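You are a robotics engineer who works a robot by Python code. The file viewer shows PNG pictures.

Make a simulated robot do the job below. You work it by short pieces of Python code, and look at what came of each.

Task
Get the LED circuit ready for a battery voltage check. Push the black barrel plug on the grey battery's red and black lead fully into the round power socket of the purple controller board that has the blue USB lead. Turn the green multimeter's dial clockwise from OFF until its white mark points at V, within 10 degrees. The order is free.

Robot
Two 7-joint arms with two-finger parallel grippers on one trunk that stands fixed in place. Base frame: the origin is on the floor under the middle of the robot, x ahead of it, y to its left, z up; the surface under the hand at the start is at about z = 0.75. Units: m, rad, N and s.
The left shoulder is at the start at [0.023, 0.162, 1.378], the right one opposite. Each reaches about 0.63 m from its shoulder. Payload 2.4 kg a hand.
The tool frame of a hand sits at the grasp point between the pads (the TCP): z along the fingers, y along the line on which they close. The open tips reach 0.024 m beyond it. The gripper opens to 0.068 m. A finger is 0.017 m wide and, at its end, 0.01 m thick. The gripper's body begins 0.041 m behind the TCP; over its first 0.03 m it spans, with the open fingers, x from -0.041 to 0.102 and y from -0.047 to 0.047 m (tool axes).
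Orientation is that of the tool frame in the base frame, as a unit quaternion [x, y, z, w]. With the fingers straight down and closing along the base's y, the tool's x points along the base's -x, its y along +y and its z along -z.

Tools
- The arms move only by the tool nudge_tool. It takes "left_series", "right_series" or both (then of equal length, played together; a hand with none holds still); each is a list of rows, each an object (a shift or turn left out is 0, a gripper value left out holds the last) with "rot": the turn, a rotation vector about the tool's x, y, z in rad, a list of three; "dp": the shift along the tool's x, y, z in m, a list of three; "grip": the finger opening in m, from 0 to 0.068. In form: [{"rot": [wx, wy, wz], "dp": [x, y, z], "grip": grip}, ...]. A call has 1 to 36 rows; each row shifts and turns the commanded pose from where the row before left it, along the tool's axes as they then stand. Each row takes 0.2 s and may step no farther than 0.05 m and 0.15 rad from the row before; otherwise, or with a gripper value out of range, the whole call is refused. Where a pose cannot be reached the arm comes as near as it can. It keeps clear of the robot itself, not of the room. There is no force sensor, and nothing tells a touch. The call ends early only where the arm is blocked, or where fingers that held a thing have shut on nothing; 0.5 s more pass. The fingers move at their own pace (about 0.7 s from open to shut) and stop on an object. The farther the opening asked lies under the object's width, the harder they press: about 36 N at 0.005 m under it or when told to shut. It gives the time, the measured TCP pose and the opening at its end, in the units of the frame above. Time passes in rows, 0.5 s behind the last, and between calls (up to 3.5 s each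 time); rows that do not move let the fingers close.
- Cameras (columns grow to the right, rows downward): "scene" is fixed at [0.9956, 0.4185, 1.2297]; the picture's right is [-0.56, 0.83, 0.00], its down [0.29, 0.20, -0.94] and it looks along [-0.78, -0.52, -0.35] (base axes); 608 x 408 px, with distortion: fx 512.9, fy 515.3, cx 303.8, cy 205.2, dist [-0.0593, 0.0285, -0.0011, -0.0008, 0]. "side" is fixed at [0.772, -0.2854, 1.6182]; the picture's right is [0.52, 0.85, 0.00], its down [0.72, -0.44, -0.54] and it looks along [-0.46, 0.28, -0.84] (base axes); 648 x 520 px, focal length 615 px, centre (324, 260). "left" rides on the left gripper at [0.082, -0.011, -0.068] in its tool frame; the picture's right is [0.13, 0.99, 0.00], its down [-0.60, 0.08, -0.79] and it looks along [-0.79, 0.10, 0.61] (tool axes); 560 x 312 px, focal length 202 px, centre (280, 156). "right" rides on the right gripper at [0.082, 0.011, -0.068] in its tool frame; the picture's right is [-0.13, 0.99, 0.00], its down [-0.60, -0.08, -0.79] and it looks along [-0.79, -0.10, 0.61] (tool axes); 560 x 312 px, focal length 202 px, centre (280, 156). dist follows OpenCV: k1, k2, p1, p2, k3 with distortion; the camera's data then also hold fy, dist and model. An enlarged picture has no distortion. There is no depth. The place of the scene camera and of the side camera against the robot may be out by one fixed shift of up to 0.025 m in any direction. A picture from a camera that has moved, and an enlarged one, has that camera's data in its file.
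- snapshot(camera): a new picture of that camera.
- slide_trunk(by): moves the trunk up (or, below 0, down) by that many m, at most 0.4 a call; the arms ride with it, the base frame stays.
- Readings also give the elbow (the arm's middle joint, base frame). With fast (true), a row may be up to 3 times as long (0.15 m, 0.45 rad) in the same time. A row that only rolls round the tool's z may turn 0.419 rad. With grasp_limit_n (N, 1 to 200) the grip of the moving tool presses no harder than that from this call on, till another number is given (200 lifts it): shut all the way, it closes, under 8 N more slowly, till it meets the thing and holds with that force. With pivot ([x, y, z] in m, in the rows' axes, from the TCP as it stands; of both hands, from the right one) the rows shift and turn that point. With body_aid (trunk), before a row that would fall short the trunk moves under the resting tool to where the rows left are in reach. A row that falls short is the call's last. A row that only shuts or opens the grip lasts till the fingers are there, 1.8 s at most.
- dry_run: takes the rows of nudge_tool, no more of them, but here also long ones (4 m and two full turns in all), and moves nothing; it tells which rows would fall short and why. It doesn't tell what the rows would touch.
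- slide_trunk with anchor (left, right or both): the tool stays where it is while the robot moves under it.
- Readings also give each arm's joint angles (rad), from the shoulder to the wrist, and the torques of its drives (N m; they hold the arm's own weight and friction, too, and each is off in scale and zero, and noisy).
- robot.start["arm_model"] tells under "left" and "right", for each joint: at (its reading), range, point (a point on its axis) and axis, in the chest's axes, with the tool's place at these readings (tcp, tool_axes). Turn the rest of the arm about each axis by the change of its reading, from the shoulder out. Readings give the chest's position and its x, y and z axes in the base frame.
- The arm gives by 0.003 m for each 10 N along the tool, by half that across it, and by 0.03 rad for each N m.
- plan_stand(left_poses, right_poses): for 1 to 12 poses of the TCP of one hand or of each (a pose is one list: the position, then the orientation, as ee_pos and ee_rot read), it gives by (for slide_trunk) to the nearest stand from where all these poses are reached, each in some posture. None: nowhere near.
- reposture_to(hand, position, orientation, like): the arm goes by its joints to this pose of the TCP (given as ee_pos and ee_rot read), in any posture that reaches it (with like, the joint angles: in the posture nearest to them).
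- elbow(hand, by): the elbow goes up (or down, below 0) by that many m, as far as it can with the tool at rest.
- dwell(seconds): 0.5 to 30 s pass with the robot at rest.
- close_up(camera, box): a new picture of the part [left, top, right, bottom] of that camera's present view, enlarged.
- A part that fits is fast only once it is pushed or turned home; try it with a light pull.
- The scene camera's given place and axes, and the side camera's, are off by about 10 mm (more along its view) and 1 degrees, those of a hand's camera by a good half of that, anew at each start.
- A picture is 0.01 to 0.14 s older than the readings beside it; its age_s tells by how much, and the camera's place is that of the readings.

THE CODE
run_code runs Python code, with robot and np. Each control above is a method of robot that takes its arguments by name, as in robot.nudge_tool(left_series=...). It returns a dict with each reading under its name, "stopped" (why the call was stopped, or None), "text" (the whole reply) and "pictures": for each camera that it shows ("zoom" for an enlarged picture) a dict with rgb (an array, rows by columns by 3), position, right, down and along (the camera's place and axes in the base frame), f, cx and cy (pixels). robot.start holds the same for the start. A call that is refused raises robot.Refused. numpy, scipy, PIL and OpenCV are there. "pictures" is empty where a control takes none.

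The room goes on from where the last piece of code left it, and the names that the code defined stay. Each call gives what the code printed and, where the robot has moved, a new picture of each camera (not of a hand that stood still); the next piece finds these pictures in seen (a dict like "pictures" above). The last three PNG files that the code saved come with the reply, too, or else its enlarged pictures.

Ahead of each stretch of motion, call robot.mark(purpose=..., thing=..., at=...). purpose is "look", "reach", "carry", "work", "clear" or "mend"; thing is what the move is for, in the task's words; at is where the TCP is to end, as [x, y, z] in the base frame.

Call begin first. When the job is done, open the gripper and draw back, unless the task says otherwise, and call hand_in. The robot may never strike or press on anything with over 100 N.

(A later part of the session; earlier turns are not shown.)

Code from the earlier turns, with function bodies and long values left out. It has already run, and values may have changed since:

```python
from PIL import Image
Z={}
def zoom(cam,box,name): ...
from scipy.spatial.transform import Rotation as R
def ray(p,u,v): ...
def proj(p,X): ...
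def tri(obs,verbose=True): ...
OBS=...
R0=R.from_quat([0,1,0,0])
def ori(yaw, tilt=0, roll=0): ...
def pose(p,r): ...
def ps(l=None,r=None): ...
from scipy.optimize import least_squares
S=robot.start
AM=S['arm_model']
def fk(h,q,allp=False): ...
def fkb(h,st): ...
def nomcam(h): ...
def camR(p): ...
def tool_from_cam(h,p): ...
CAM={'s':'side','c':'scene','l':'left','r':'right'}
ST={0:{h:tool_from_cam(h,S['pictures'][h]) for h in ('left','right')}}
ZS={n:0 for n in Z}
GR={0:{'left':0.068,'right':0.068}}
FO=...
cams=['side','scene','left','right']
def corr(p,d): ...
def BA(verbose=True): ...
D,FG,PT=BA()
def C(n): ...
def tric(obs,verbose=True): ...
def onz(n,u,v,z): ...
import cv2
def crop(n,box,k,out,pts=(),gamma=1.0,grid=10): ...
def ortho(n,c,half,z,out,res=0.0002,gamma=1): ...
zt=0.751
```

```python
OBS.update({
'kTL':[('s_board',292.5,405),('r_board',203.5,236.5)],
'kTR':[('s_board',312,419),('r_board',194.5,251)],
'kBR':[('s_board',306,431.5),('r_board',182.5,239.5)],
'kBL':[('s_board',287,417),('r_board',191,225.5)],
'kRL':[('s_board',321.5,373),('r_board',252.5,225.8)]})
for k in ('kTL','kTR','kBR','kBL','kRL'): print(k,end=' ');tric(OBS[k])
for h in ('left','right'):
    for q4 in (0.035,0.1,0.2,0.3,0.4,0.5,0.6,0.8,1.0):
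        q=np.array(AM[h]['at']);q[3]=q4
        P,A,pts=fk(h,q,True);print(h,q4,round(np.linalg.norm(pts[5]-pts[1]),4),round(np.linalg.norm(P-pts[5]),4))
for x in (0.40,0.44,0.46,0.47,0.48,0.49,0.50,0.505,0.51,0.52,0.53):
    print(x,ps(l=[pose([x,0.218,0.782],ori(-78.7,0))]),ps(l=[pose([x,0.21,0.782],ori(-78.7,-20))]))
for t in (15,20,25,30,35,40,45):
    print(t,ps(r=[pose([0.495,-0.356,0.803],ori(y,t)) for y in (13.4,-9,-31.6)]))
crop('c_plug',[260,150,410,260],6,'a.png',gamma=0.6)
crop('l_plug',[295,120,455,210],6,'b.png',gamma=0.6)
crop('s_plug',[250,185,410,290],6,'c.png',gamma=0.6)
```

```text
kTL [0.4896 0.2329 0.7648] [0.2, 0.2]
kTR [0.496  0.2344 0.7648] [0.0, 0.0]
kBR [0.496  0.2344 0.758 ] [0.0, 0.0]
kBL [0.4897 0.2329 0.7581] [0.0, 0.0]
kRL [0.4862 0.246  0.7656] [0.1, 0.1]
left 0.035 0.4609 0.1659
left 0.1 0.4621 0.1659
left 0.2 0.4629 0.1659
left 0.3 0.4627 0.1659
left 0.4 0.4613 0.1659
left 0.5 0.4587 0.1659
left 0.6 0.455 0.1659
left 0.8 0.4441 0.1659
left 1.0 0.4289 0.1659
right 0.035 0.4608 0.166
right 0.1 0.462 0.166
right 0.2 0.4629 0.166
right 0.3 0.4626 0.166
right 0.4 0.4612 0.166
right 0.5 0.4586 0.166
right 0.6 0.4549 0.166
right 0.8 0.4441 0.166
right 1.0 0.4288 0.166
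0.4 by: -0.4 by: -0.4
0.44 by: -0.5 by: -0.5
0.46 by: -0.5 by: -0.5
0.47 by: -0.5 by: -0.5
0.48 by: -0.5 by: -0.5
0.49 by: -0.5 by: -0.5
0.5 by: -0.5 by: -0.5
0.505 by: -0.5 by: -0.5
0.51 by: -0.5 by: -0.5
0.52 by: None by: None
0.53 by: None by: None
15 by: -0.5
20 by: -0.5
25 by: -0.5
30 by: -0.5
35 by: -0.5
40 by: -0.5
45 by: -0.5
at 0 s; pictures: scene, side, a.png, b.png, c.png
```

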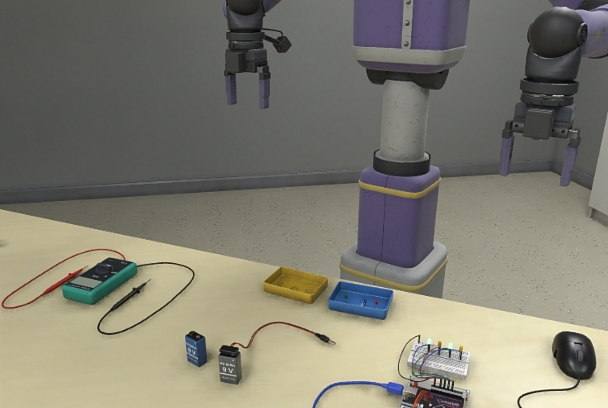

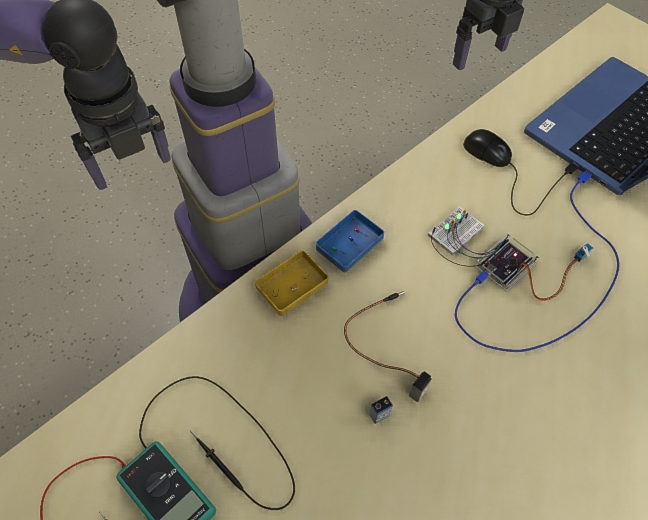

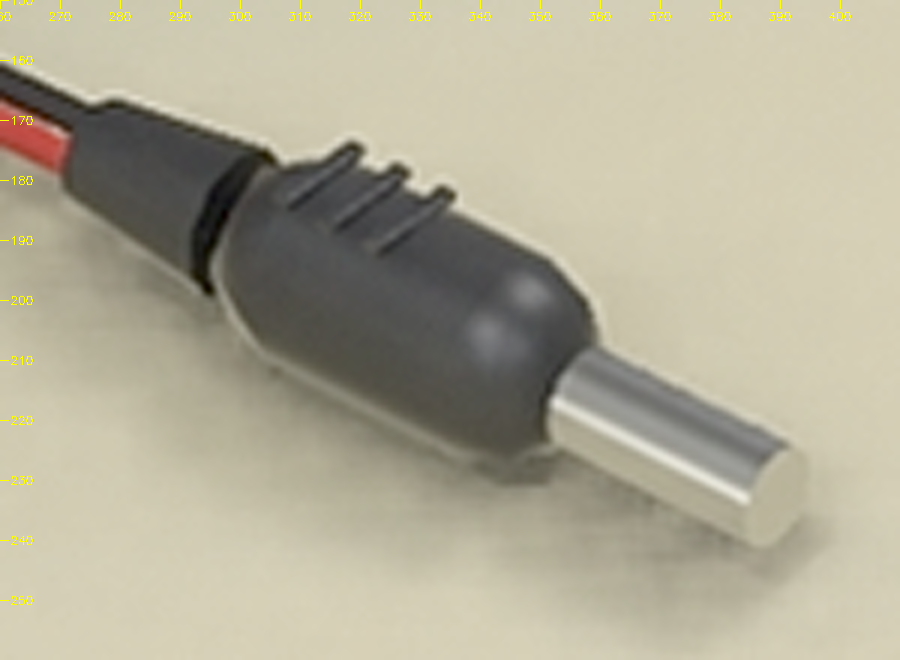

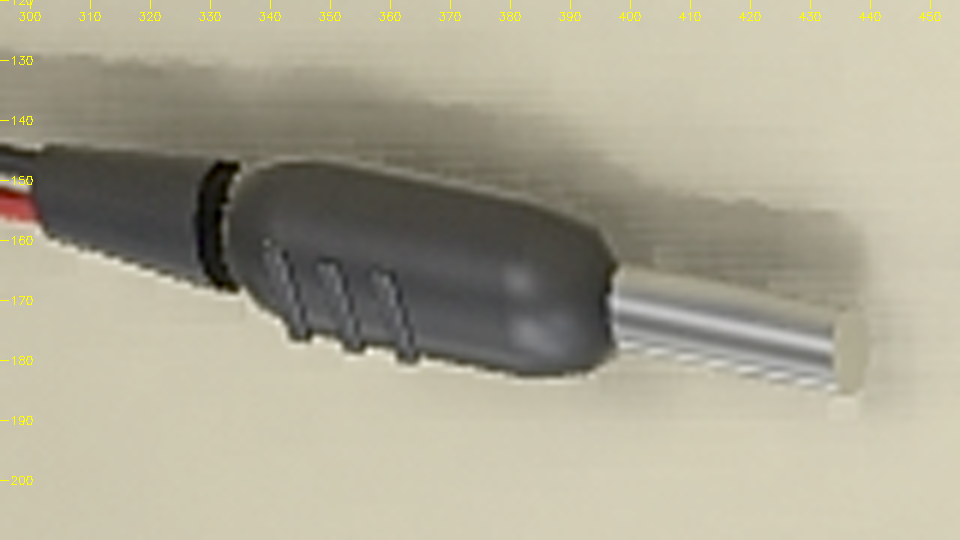

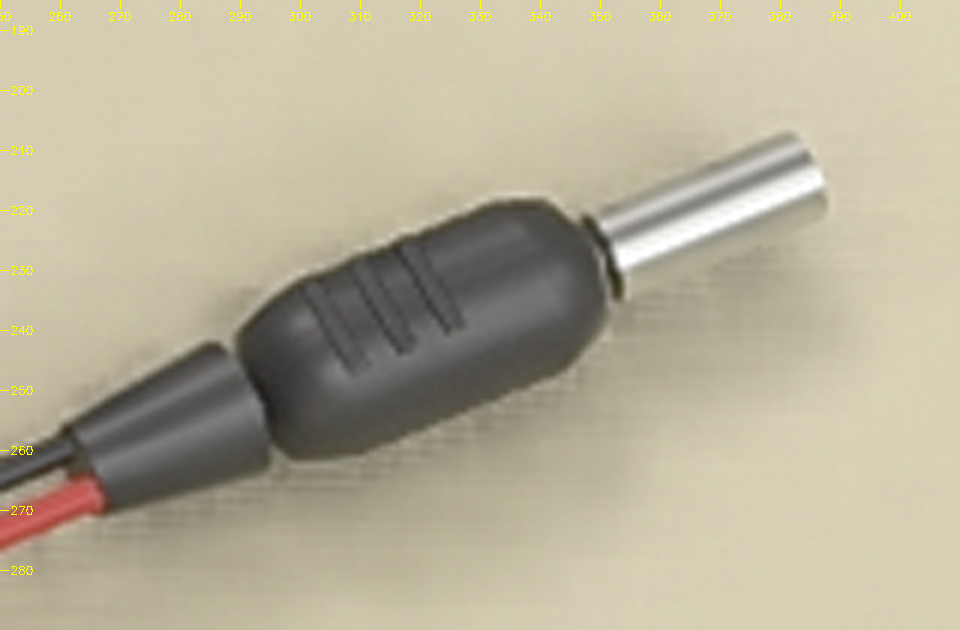

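```python
import time
from scipy.spatial.transform import Slerp
def rel(p0,r0,p1,r1):
    return {'dp':[float(x) for x in r0.inv().apply(np.array(p1)-p0)],'rot':[float(x) for x in (r0.inv()*r1).as_rotvec()]}
pL,rL=ST[0]['left'][0],R.from_matrix(ST[0]['left'][1])
pR,rR=ST[0]['right'][0],R.from_matrix(ST[0]['right'][1])
t0=time.time()
for tgt,o in (([0.496,0.22,0.782],ori(-78.7)),([0.423,0.07,0.777],ori(-96.5)),([0.496,0.22,0.782],ori(101.3))):
    print(robot.dry_run(left_series=[rel(pL,rL,tgt,o)])['text'])
for tgt,o in (([0.502,-0.356,0.808],ori(13.4)),([0.495,-0.356,0.803],ori(13.4,25))):
    print(robot.dry_run(right_series=[rel(pR,rR,tgt,o)])['text'])
print(time.time()-t0)
Z['s_0']=S['pictures']['side'];ZS['s_0']=0
print('edge',onz('s_0',0,455,zt),onz('s_0',610,3,zt))
lead=[(384,300),(365,308),(351,317),(346,328),(349,342),(360,354),(377,363),(392,367)]
L=[onz('s_0',u,v,0.755) for u,v in lead];print(np.array(L))
print('usb',[onz('s_0',u,v,0.755) for u,v in [(475,285),(462,299),(456,315),(463,333),(485,346),(520,351)]])
```

```text
left hand would fall short: row 1 (row 1: the arm is stretched; short by 0.196 m and 0.75 rad; the last pose is in reach with the trunk moved by -0.45 m; with body_aid the robot looks for a place from which the rows are in reach)
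left hand would fall short: row 1 (row 1: the arm is stretched; short by 0.168 m and 0.733 rad; the last pose is in reach with the trunk moved by -0.3 m; with body_aid the robot looks for a place from which the rows are in reach)
left hand would fall short: row 1 (row 1: the arm is stretched; short by 0.196 m and 0.977 rad; the last pose is in reach with the trunk moved by -0.45 m; with body_aid the robot looks for a place from which the rows are in reach)
right hand would fall short: row 1 (row 1: the arm is stretched; short by 0.196 m and 0.122 rad; no clear posture reaches the last pose from here; with body_aid the robot looks for a place from which the rows are in reach)
right hand would fall short: row 1 (row 1: the arm is stretched; short by 0.169 m and 0.209 rad; the last pose is in reach with the trunk moved by -0.4 m; with body_aid the robot looks for a place from which the rows are in reach)
3.6467814445495605
edge [ 0.3427 -0.5278  0.751 ] [0.054  0.9353 0.751 ]
[[ 0.4199  0.0593  0.755 ]
 [ 0.4161  0.0256  0.755 ]
 [ 0.4179 -0.0018  0.755 ]
 [ 0.4298 -0.0187  0.755 ]
 [ 0.452  -0.0276  0.755 ]
 [ 0.4772 -0.0242  0.755 ]
 [ 0.5026 -0.0106  0.755 ]
 [ 0.5195  0.0049  0.755 ]]
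usb [array([0.4737, 0.2001, 0.755 ]), array([0.4831, 0.1661, 0.755 ]), array([0.5006, 0.1402, 0.755 ]), array([0.5308, 0.1301, 0.755 ]), array([0.5654, 0.1449, 0.755 ]), array([0.5994, 0.1848, 0.755 ])]
at 0 s; pictures: scene, side
```

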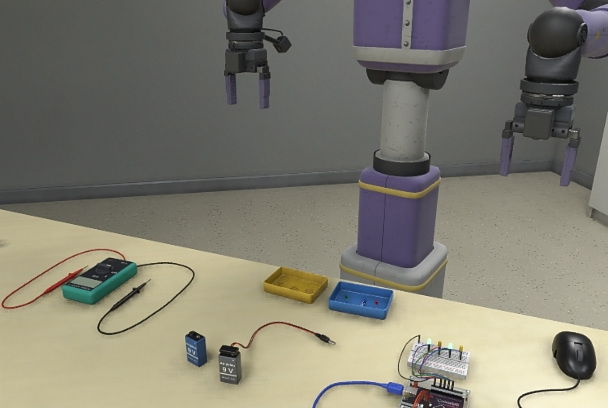

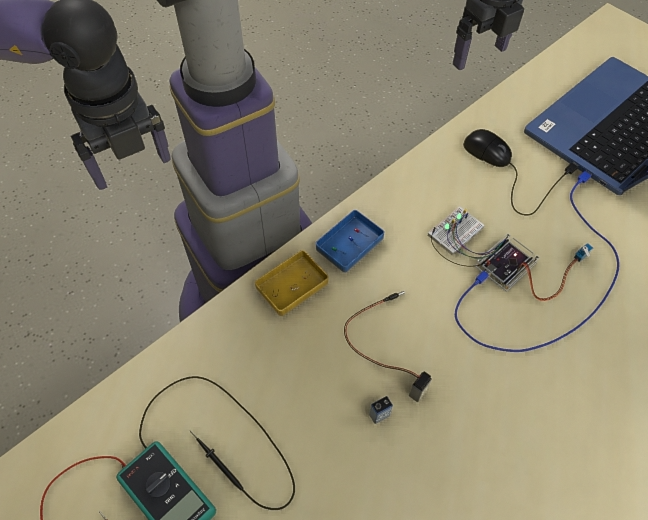

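```python
import re
def dr(h,p0,r0,tgt,o):
    t=robot.dry_run(**{h+'_series':[rel(p0,r0,tgt,o)]})['text']
    return t
for z in (0.70,0.782,0.90,1.0,1.2):
    for x in (0.47,0.48,0.49,0.50,0.51,0.52,0.54):
        t=dr('left',pL,rL,[x,0.22,z],ori(-78.7))
        print(z,x,t[t.find('short by'):t.find('; with body')] if 'short' in t else t[:100])
```

```text
0.7 0.47 short by 0.241 m and 0.82 rad; the last pose is in reach with the trunk moved by -0.4 m
0.7 0.48 short by 0.247 m and 0.82 rad; the last pose is in reach with the trunk moved by -0.45 m
0.7 0.49 short by 0.254 m and 0.838 rad; the last pose is in reach with the trunk moved by -0.45 m
0.7 0.5 short by 0.261 m and 0.838 rad; the last pose is in reach with the trunk moved by -0.45 m
0.7 0.51 short by 0.267 m and 0.855 rad; the last pose is in reach with the trunk moved by -0.5 m
0.7 0.52 short by 0.274 m and 0.855 rad; the last pose is in reach with the trunk moved by -0.55 m
0.7 0.54 short by 0.288 m and 0.89 rad; the last pose is in reach with the trunk moved by -0.5 m
0.782 0.47 short by 0.177 m and 0.716 rad; the last pose is in reach with the trunk moved by -0.35 m
0.782 0.48 short by 0.184 m and 0.733 rad; the last pose is in reach with the trunk moved by -0.4 m
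0.782 0.49 short by 0.192 m and 0.75 rad; the last pose is in reach with the trunk moved by -0.4 m
0.782 0.5 short by 0.199 m and 0.75 rad; the last pose is in reach with the trunk moved by -0.45 m
0.782 0.51 short by 0.207 m and 0.768 rad; the last pose is in reach with the trunk moved by -0.35 m
0.782 0.52 short by 0.215 m and 0.785 rad; the last pose is in reach with the trunk moved by -0.4 m
0.782 0.54 short by 0.229 m and 0.803 rad; the last pose is in reach with the trunk moved by -0.5 m
0.9 0.47 short by 0.097 m and 0.506 rad; the last pose is in reach with the trunk moved by -0.3 m
0.9 0.48 short by 0.106 m and 0.541 rad; the last pose is in reach with the trunk moved by -0.2 m
0.9 0.49 short by 0.115 m and 0.559 rad; the last pose is in reach with the trunk moved by -0.25 m
0.9 0.5 short by 0.123 m and 0.576 rad; the last pose is in reach with the trunk moved by -0.3 m
0.9 0.51 short by 0.132 m and 0.611 rad; the last pose is in reach with the trunk moved by -0.3 m
0.9 0.52 short by 0.14 m and 0.628 rad; no clear posture reaches the last pose from here
0.9 0.54 short by 0.159 m and 0.681 rad; no clear posture reaches the last pose from here
1.0 0.47 short by 0.044 m and 0.262 rad; the last pose is in reach with the trunk moved by -0.1 m
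1.0 0.48 short by 0.054 m and 0.314 rad; the last pose is in reach with the trunk moved by -0.15 m
1.0 0.49 short by 0.064 m and 0.349 rad; the last pose is in reach with the trunk moved by -0.2 m
1.0 0.5 short by 0.075 m and 0.401 rad; the last pose is in reach with the trunk moved by -0.25 m
1.0 0.51 short by 0.085 m and 0.436 rad; no clear posture reaches the last pose from here
1.0 0.52 short by 0.095 m and 0.471 rad; no clear posture reaches the last pose from here
1.0 0.54 short by 0.115 m and 0.541 rad; no clear posture reaches the last pose from here
1.2 0.47 every row is in reach
1.2 0.48 every row is in reach
1.2 0.49 short by 0.01 m and 0.052 rad; no clear posture reaches the last pose from here; it does with the tool turned by [0.052, -0.262, 0.0] rad about the base axes
1.2 0.5 short by 0.024 m and 0.105 rad; no clear posture reaches the last pose from here; it does with the tool turned by [0.105, -0.506, 0.0] rad about the base axes
1.2 0.51 short by 0.038 m and 0.175 rad; no clear posture reaches the last pose from here; it does with the tool turned by [0.105, -0.506, 0.0] rad about the base axes
1.2 0.52 short by 0.051 m and 0.227 rad; no clear posture reaches the last pose from here; it does with the tool turned by [0.105, -0.506, 0.0] rad about the base axes
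1.2 0.54 short by 0.076 m and 0.314 rad; no clear posture reaches the last pose from here
at 0 s; pictures: scene, side
```

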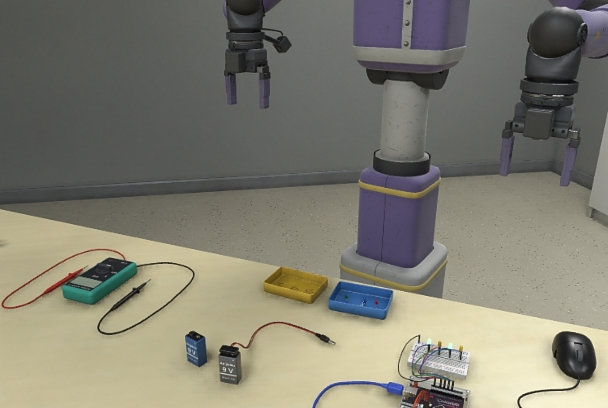

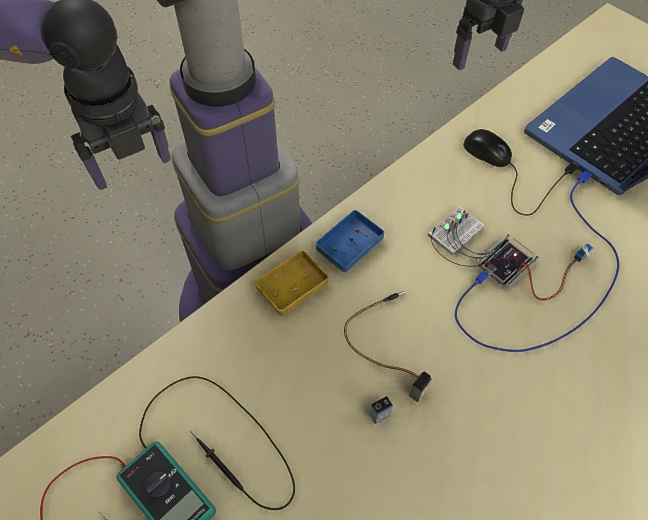

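```python
robot.mark(purpose='reach',thing='black barrel plug',at=[0.266,0.309,0.905])
o=robot.slide_trunk(by=-0.13);print(o['text'])
```

```text
time_s: 2.1
left_ee_pos: [0.2658, 0.3093, 0.9066]
left_ee_rot: [-0.002, 1.0, 0.0, -0.001]
left_grip_width: 0.0678
left_joint angles: [-0.024, 0.929, -0.161, 1.812, 0.892, -1.525, 0.29]
left_joint torques: [3.73, 4.75, 2.42, 1.78, -0.04, 0.1, -0.1]
left_elbow: [0.0468, 0.3527, 1.1029]
right_ee_pos: [0.2495, -0.2109, 0.9495]
right_ee_rot: [-0.001, 1.0, -0.001, 0.0]
right_grip_width: 0.0681
right_joint angles: [0.213, 0.991, -0.531, 2.194, 0.929, -1.667, 0.798]
right_joint torques: [3.27, 3.85, 3.08, 1.8, -0.05, 0.07, -0.05]
right_elbow: [0.0766, -0.3556, 1.1097]
trunk travel left (down, up): [-0.461, 0.389]
chest position: [0.0133, 0.0004, 1.2476]
chest axes: [[0.999, 0.0, -0.0437], [0.0, 1.0, -0.0003], [0.0437, 0.0003, 0.999]]
at 2 s; pictures: scene, right, left, side
```

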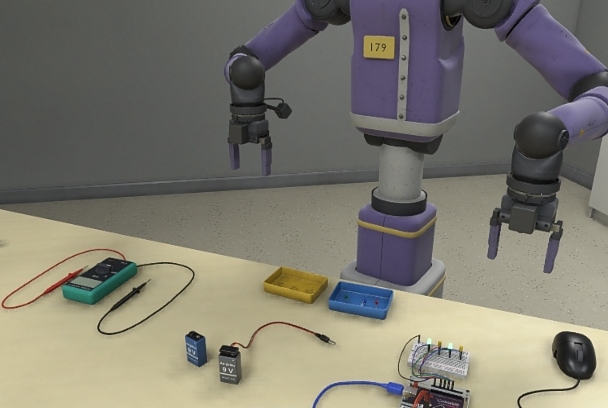

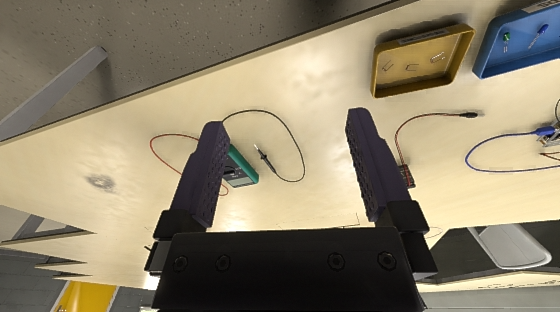

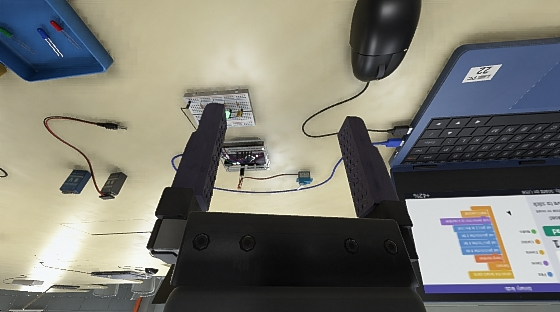

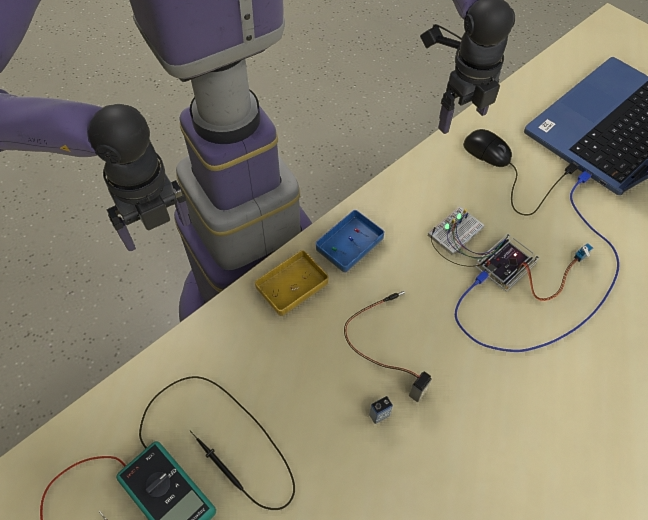

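```python
SI=0;RD={0:S}
def newstate(o):
    global SI
    SI+=1;ST[SI]={};GR[SI]={};RD[SI]=o
    for h in ('left','right'):
        p=robot.snapshot(camera=h)['pictures'][h]
        ST[SI][h]=tool_from_cam(h,p);GR[SI][h]=o[h+'_grip_width']
        P,A=ST[SI][h]
        e=(R.from_matrix(A)*R0.inv()).as_euler('ZYX',degrees=True)
        print(SI,h,'cam-derived',P,'ypr',e.round(2),'read',o[h+'_ee_pos'],'fk',fkb(h,o)[0],'grip',o[h+'_grip_width'],'q',o[h+'_joint angles'],'tq',o[h+'_joint torques'])
    print('stopped',o['stopped'],'chest',o['chest position'],o['chest axes'][0])
def zoom(cam,box,name,save=True):
    p=robot.close_up(camera=cam,box=[int(b) for b in box])['pictures']['zoom'];Z[name]=p;ZS[name]=SI
    if save: Image.fromarray(p['rgb']).save(name+'.png')
    return p
SZ={'side':(648,520),'scene':(608,408),'left':(560,312),'right':(560,312)}
def zat(cam,X,name,k=6,save=True):
    p=corr(robot.snapshot(camera=cam)['pictures'][cam],D[cam]);u,v=proj(p,X);W,H=SZ[cam];w,h=round(W/k),round(H/k)
    l=int(np.clip(u-w/2,0,W-w));t=int(np.clip(v-h/2,0,H-h))
    return zoom(cam,[l,t,l+w,t+h],name,save)
def cur(h): return ST[SI][h][0].copy(),R.from_matrix(ST[SI][h][1])
def rows_from(p0,r0,poses,grips=None):
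    out=[]
    for i,(p,r) in enumerate(poses):
        d=rel(p0,r0,p,r)
        if grips is not None and grips[i] is not None:d['grip']=float(grips[i])
        out.append(d);p0,r0=np.array(p),r
    return out
def ease(n): t=np.arange(1,n+1)/n;return t*t*(3-2*t)
def path(p0,r0,p1,r1,n,via=None):
    sl=Slerp([0,1],R.concatenate([r0,r1]));p0=np.array(p0);p1=np.array(p1);out=[]
    from math import comb
    cp=[p0]+[np.array(v) for v in (via or [])]+[p1];m=len(cp)-1
    for s in ease(n):
        out.append((sum(comb(m,i)*s**i*(1-s)**(m-i)*c for i,c in enumerate(cp)),sl(min(s,1))))
    return out
newstate(o)
zat('left',PT['neck'],'l_plug1');zat('right',PT['neck'],'r_plug1');zat('right',PT['scrD'],'r_board1')
pL,rL=cur('left');pR,rR=cur('right')
Lr=rows_from(pL,rL,path(pL,rL,[0.405,0.10,0.88],ori(-96.5),18))
Rr=rows_from(pR,rR,path(pR,rR,[0.40,-0.30,0.91],ori(13.4,10),18))
print(robot.dry_run(left_series=Lr,right_series=Rr)['text'])
```

```text
1 left cam-derived [0.2628 0.3084 0.9067] ypr [0.03 0.13 0.07] read [0.2658, 0.3093, 0.9066] fk [0.2628 0.3085 0.9072] grip 0.0678 q [-0.024, 0.929, -0.161, 1.812, 0.892, -1.525, 0.29] tq [3.73, 4.75, 2.42, 1.78, -0.04, 0.1, -0.1]
1 right cam-derived [ 0.248  -0.2104  0.9504] ypr [ 0.07  0.14 -0.03] read [0.2495, -0.2109, 0.9495] fk [ 0.2455 -0.2111  0.9506] grip 0.0681 q [0.213, 0.991, -0.531, 2.194, 0.929, -1.667, 0.798] tq [3.27, 3.85, 3.08, 1.8, -0.05, 0.07, -0.05]
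stopped None chest [0.0133, 0.0004, 1.2476] [0.999, 0.0, -0.0437]
every row is in reach
at 2 s; pictures: scene, side, l_plug1.png, r_plug1.png, r_board1.png
```

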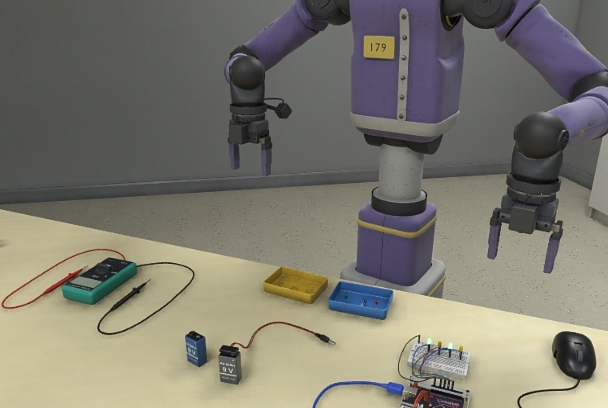

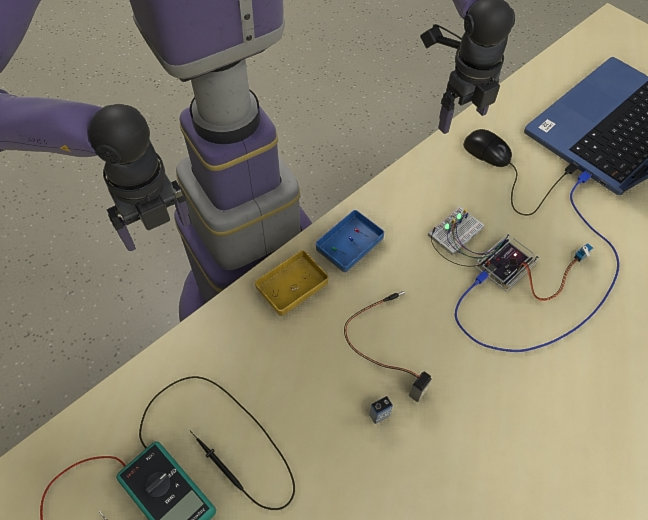

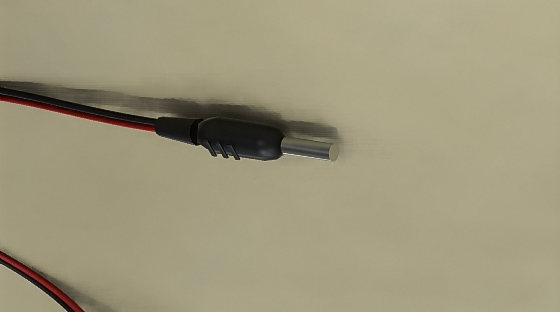

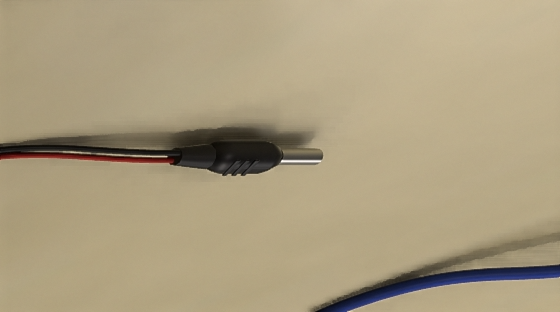

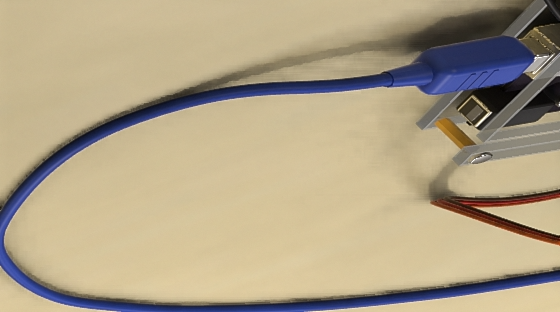

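```python
CMD={'left':(np.array([0.2635,0.3087,0.9067]),ori(0)),'right':(np.array([0.2472,-0.2107,0.9503]),ori(0))}
def mk(h,poses,grips=None):
    return rows_from(*CMD[h],poses,grips)
def go(L=None,Rr=None,gl=None,gr=None,**kw):
    a={}
    if L is not None:a['left_series']=mk('left',L,gl)
    if Rr is not None:a['right_series']=mk('right',Rr,gr)
    t=robot.dry_run(**a)['text']
    if 'every row is in reach' not in t:
        print('NOT MOVED:',t);return None
    o=robot.nudge_tool(**a,**kw)
    if L is not None:CMD['left']=(np.array(L[-1][0]),L[-1][1])
    if Rr is not None:CMD['right']=(np.array(Rr[-1][0]),Rr[-1][1])
    if o['stopped']:print(o['text'])
    newstate(o);print('cmd',{h:CMD[h][0] for h in CMD});return o
robot.mark(purpose='reach',thing='black barrel plug',at=[0.405,0.10,0.88])
o=go(L=path(*CMD['left'],[0.405,0.10,0.88],ori(-96.5),18),Rr=path(*CMD['right'],[0.40,-0.30,0.91],ori(13.4,10),18),gl=[0.03]+[None]*17,gr=[0.052]+[None]*17)
print(o['text'])
```

```text
2 left cam-derived [0.405  0.1005 0.8795] ypr [-96.37   0.04  -0.28] read [0.405, 0.1002, 0.8785] fk [0.4022 0.1003 0.8808] grip 0.03 q [0.829, 0.257, -0.934, 1.025, 0.749, -1.454, -1.115] tq [8.05, -0.07, 1.61, 2.35, -0.05, -0.01, -0.02]
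2 right cam-derived [ 0.4021 -0.3009  0.9097] ypr [13.24 -9.83 -0.12] read [0.4026, -0.302, 0.9103] fk [ 0.3991 -0.3014  0.9123] grip 0.0519 q [0.634, 0.764, -0.593, 1.22, 0.925, -1.323, -0.091] tq [6.14, 4.29, 3.43, 2.19, 0.05, 0.17, -0.02]
stopped None chest [0.015, -0.0013, 1.2486] [0.999, 0.0001, -0.0457]
cmd {'left': array([0.405, 0.1  , 0.88 ]), 'right': array([ 0.4 , -0.3 ,  0.91])}
time_s: 6.7
left_ee_pos: [0.405, 0.1002, 0.8785]
left_ee_rot: [0.745, 0.667, -0.001, -0.002]
left_grip_width: 0.03
left_joint angles: [0.829, 0.257, -0.934, 1.025, 0.749, -1.454, -1.115]
left_joint torques: [8.05, -0.07, 1.61, 2.35, -0.05, -0.01, -0.02]
left_elbow: [0.2085, 0.2037, 1.0939]
right_ee_pos: [0.4026, -0.302, 0.9103]
right_ee_rot: [-0.115, 0.99, 0.01, 0.085]
right_grip_width: 0.0519
right_joint angles: [0.634, 0.764, -0.593, 1.22, 0.925, -1.323, -0.091]
right_joint torques: [6.14, 4.29, 3.43, 2.19, 0.05, 0.17, -0.02]
right_elbow: [0.15, -0.3185, 1.1046]
left joints allow a turn about the tool's z of: [1.92, -4.712]
right joints allow a turn about the tool's z of: [4.189, -2.967]
trunk travel left (down, up): [-0.461, 0.389]
chest position: [0.015, -0.0013, 1.2486]
chest axes: [[0.999, 0.0001, -0.0457], [0.0, 1.0, 0.0012], [0.0457, -0.0012, 0.999]]
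at 7 s; pictures: scene, right, left, side
```

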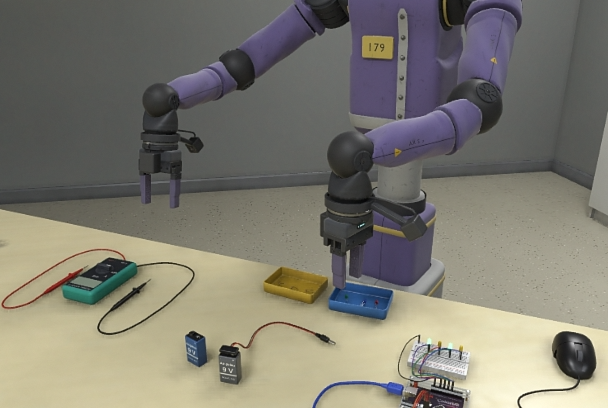

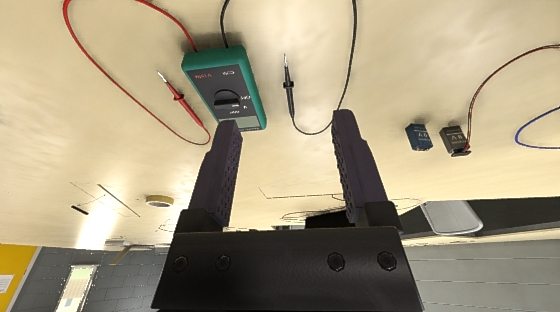

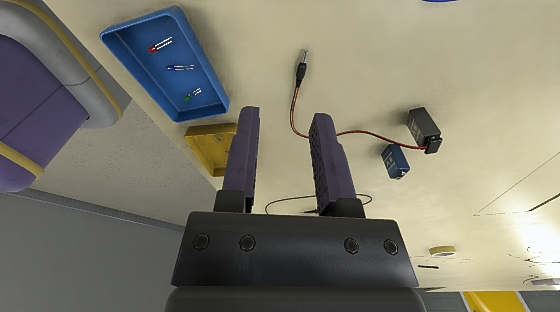

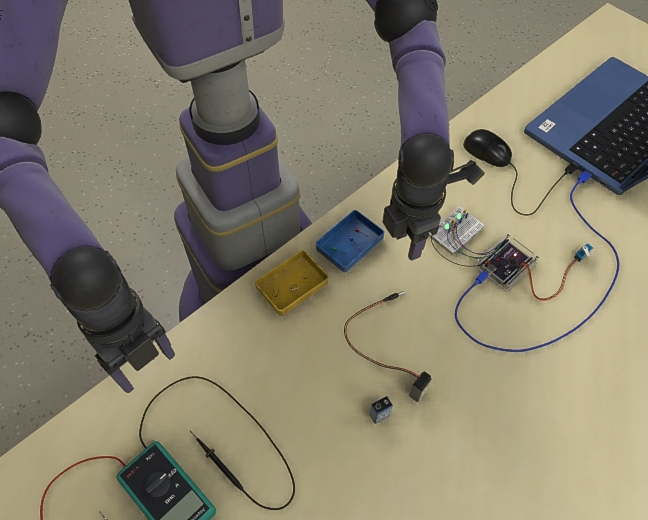

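```python
zat('left',PT['neck'],'l_plug2',save=False);zat('right',PT['mk'],'r_mm2',k=3,save=False)
print(ps(l=[pose([0.423,0.073,0.776],ori(-96.5)),pose([0.496,0.222,0.781],ori(-78.7))],r=[pose([0.495,-0.356,0.803],ori(y,20)) for y in (13.4,-31.6)]))
robot.mark(purpose='reach',thing='black barrel plug',at=[0.405,0.10,0.88])
o=robot.slide_trunk(by=-0.37,anchor='both');print(o['text']);newstate(o)
```

```text
by: -0.4
time_s: 10.0
left_ee_pos: [0.4056, 0.1006, 0.8791]
left_ee_rot: [0.745, 0.667, -0.001, -0.002]
left_grip_width: 0.03
left_joint angles: [1.162, 0.435, -0.84, 1.625, 1.056, -2.025, -0.794]
left_joint torques: [7.88, -0.01, 2.61, 1.5, -0.05, 0.1, -0.08]
left_elbow: [0.2514, 0.2445, 0.9639]
right_ee_pos: [0.4015, -0.3021, 0.9119]
right_ee_rot: [-0.115, 0.99, 0.01, 0.085]
right_grip_width: 0.0519
right_joint angles: [0.951, 0.976, -0.426, 1.669, 1.15, -1.885, 0.119]
right_joint torques: [5.91, 3.62, 3.91, 1.11, -0.11, 0.2, -0.04]
right_elbow: [0.1759, -0.354, 0.9821]
right hand out of reach, approached as far as the arm can: row 1
trunk travel left (down, up): [-0.277, 0.572]
chest position: [0.0375, -0.0016, 1.0651]
chest axes: [[0.991, 0.0002, -0.1337], [0.0, 1.0, 0.0012], [0.1337, -0.0012, 0.991]]
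3 left cam-derived [0.406  0.1    0.8806] ypr [-96.42   0.01  -0.25] read [0.4056, 0.1006, 0.8791] fk [0.4024 0.1001 0.8812] grip 0.03 q [1.162, 0.435, -0.84, 1.625, 1.056, -2.025, -0.794] tq [7.88, -0.01, 2.61, 1.5, -0.05, 0.1, -0.08]
3 right cam-derived [ 0.4    -0.3017  0.9112] ypr [13.25 -9.9  -0.05] read [0.4015, -0.3021, 0.9119] fk [ 0.3982 -0.3024  0.9135] grip 0.0519 q [0.951, 0.976, -0.426, 1.669, 1.15, -1.885, 0.119] tq [5.91, 3.62, 3.91, 1.11, -0.11, 0.2, -0.04]
stopped None chest [0.0375, -0.0016, 1.0651] [0.991, 0.0002, -0.1337]
at 10 s; pictures: scene, side, 139_zoom.png, 141_zoom.png
```

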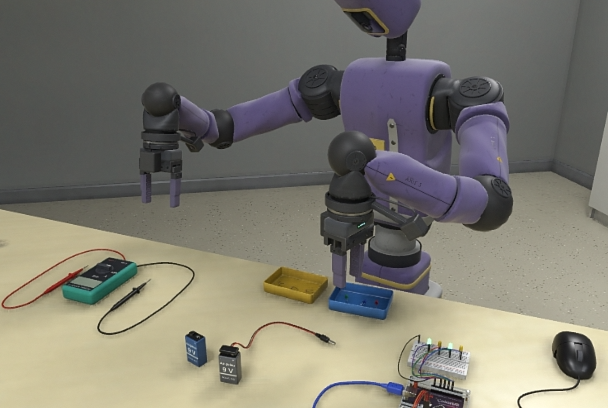

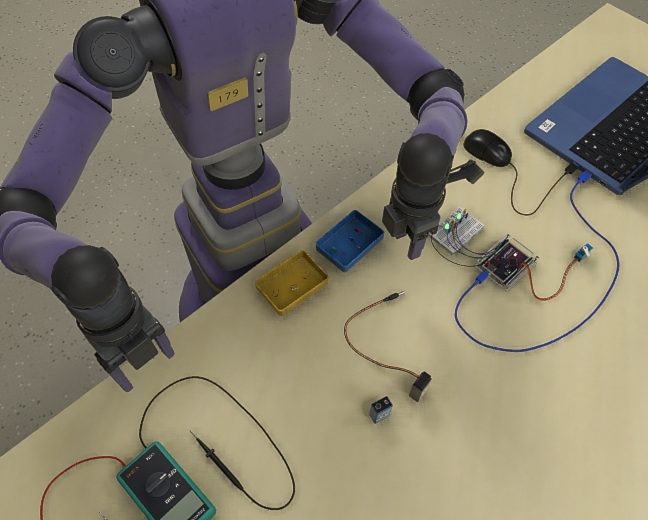

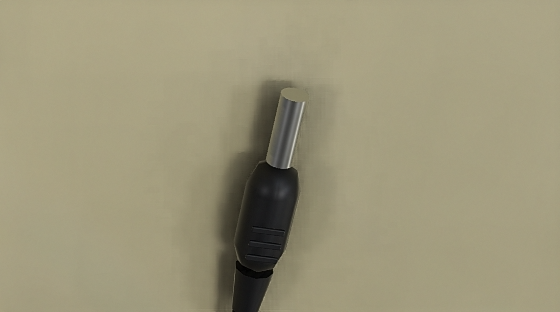

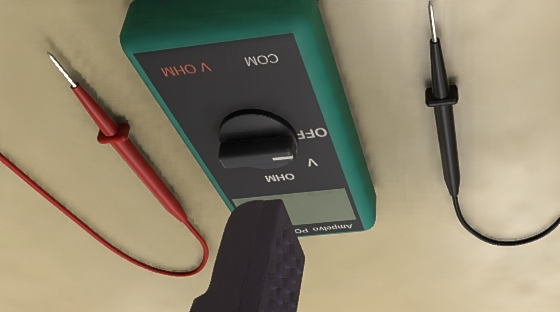

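```python
robot.mark(purpose='reach',thing='black barrel plug',at=[0.405,0.10,0.82])
o=robot.slide_trunk(by=-0.06);print(o['text']);newstate(o)
CMD={h:(CMD[h][0]+[0,0,-0.06],CMD[h][1]) for h in CMD}
zat('left',PT['neck']+[0,-0.005,0],'l_plug4',k=3)
zat('side',cur('left')[0]+[0,0,-0.01],'s_lg4')
zat('scene',cur('left')[0]+[0.01,-0.01,-0.035],'c_lg4',k=5)
```

```text
time_s: 11.3
left_ee_pos: [0.4053, 0.1011, 0.8193]
left_ee_rot: [0.745, 0.667, 0.0, -0.001]
left_grip_width: 0.03
left_joint angles: [1.206, 0.471, -0.864, 1.696, 1.101, -2.021, -0.737]
left_joint torques: [7.76, -0.57, 2.53, 1.33, -0.05, 0.1, -0.08]
left_elbow: [0.2644, 0.254, 0.9047]
right_ee_pos: [0.4017, -0.3014, 0.85]
right_ee_rot: [-0.115, 0.99, 0.009, 0.086]
right_grip_width: 0.0519
right_joint angles: [0.932, 0.99, -0.361, 1.728, 1.157, -1.906, 0.134]
right_joint torques: [5.53, 3.93, 3.63, 1.19, -0.08, 0.18, -0.05]
right_elbow: [0.1739, -0.3565, 0.9163]
trunk travel left (down, up): [-0.217, 0.632]
chest position: [0.047, -0.0013, 1.0046]
chest axes: [[0.9843, 0.0002, -0.1763], [0.0, 1.0, 0.0012], [0.1763, -0.0012, 0.9843]]
4 left cam-derived [0.4035 0.1009 0.8202] ypr [-96.31   0.12  -0.33] read [0.4053, 0.1011, 0.8193] fk [0.4014 0.1004 0.8219] grip 0.03 q [1.206, 0.471, -0.864, 1.696, 1.101, -2.021, -0.737] tq [7.76, -0.57, 2.53, 1.33, -0.05, 0.1, -0.08]
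4 right cam-derived [ 0.4027 -0.3023  0.8504] ypr [13.24 -9.98 -0.08] read [0.4017, -0.3014, 0.85] fk [ 0.3973 -0.3023  0.8526] grip 0.0519 q [0.932, 0.99, -0.361, 1.728, 1.157, -1.906, 0.134] tq [5.53, 3.93, 3.63, 1.19, -0.08, 0.18, -0.05]
stopped None chest [0.047, -0.0013, 1.0046] [0.9843, 0.0002, -0.1763]
at 11 s; pictures: scene, right, left, side, l_plug4.png, s_lg4.png, c_lg4.png
```

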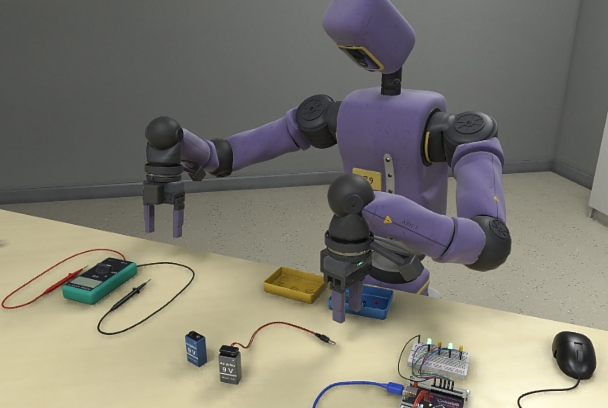

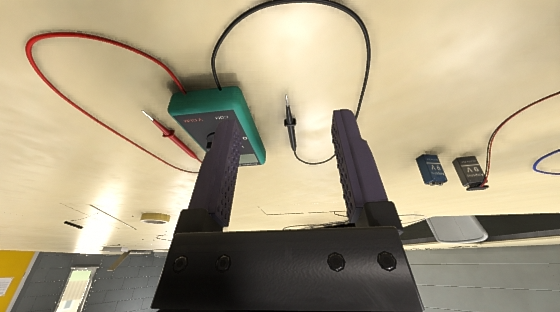

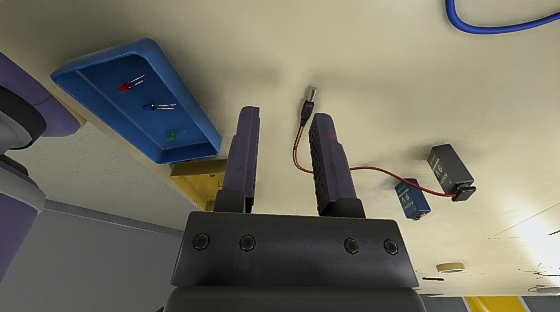

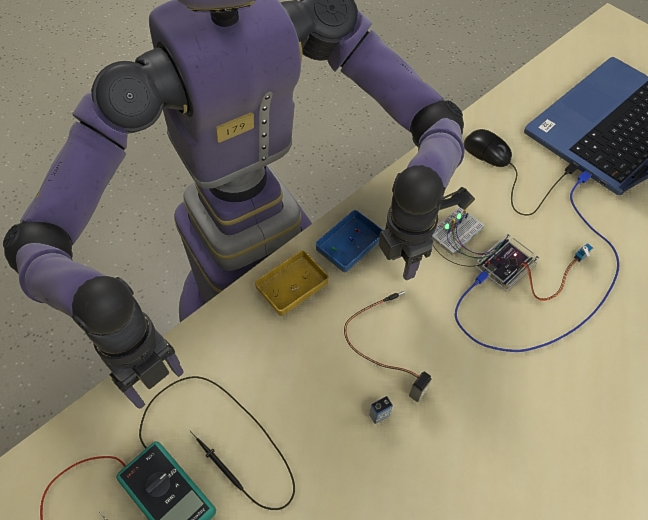

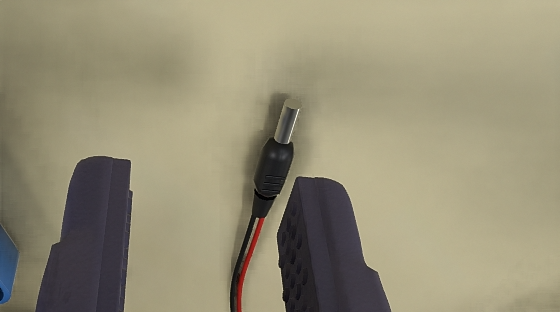

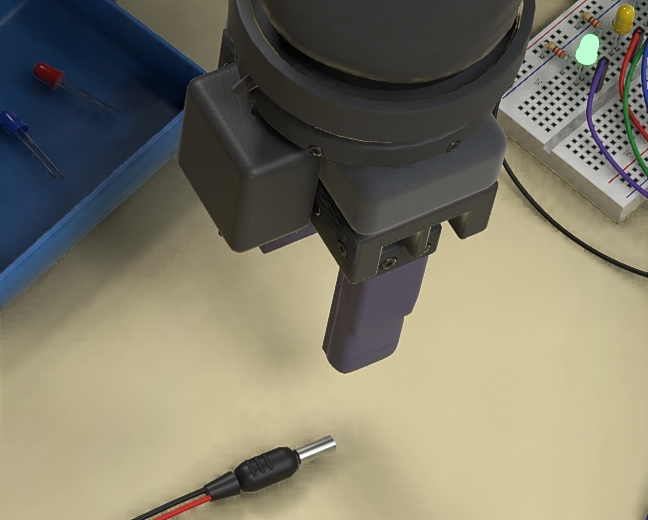

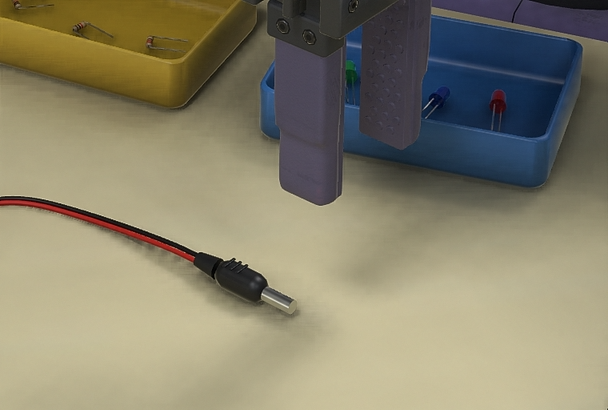

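```python
zoom('left',[232,80,338,139],'l_plug4b',save=False)
crop('l_plug4b',[0,0,560,312],2,'a.png',gamma=0.6,grid=20)
crop('c_lg4',[260,100,440,220],6,'b.png',gamma=0.7)
crop('r_board1',[430,80,530,180],8,'c.png',gamma=0.7)
```

```text
at 11 s; pictures: a.png, b.png, c.png
```

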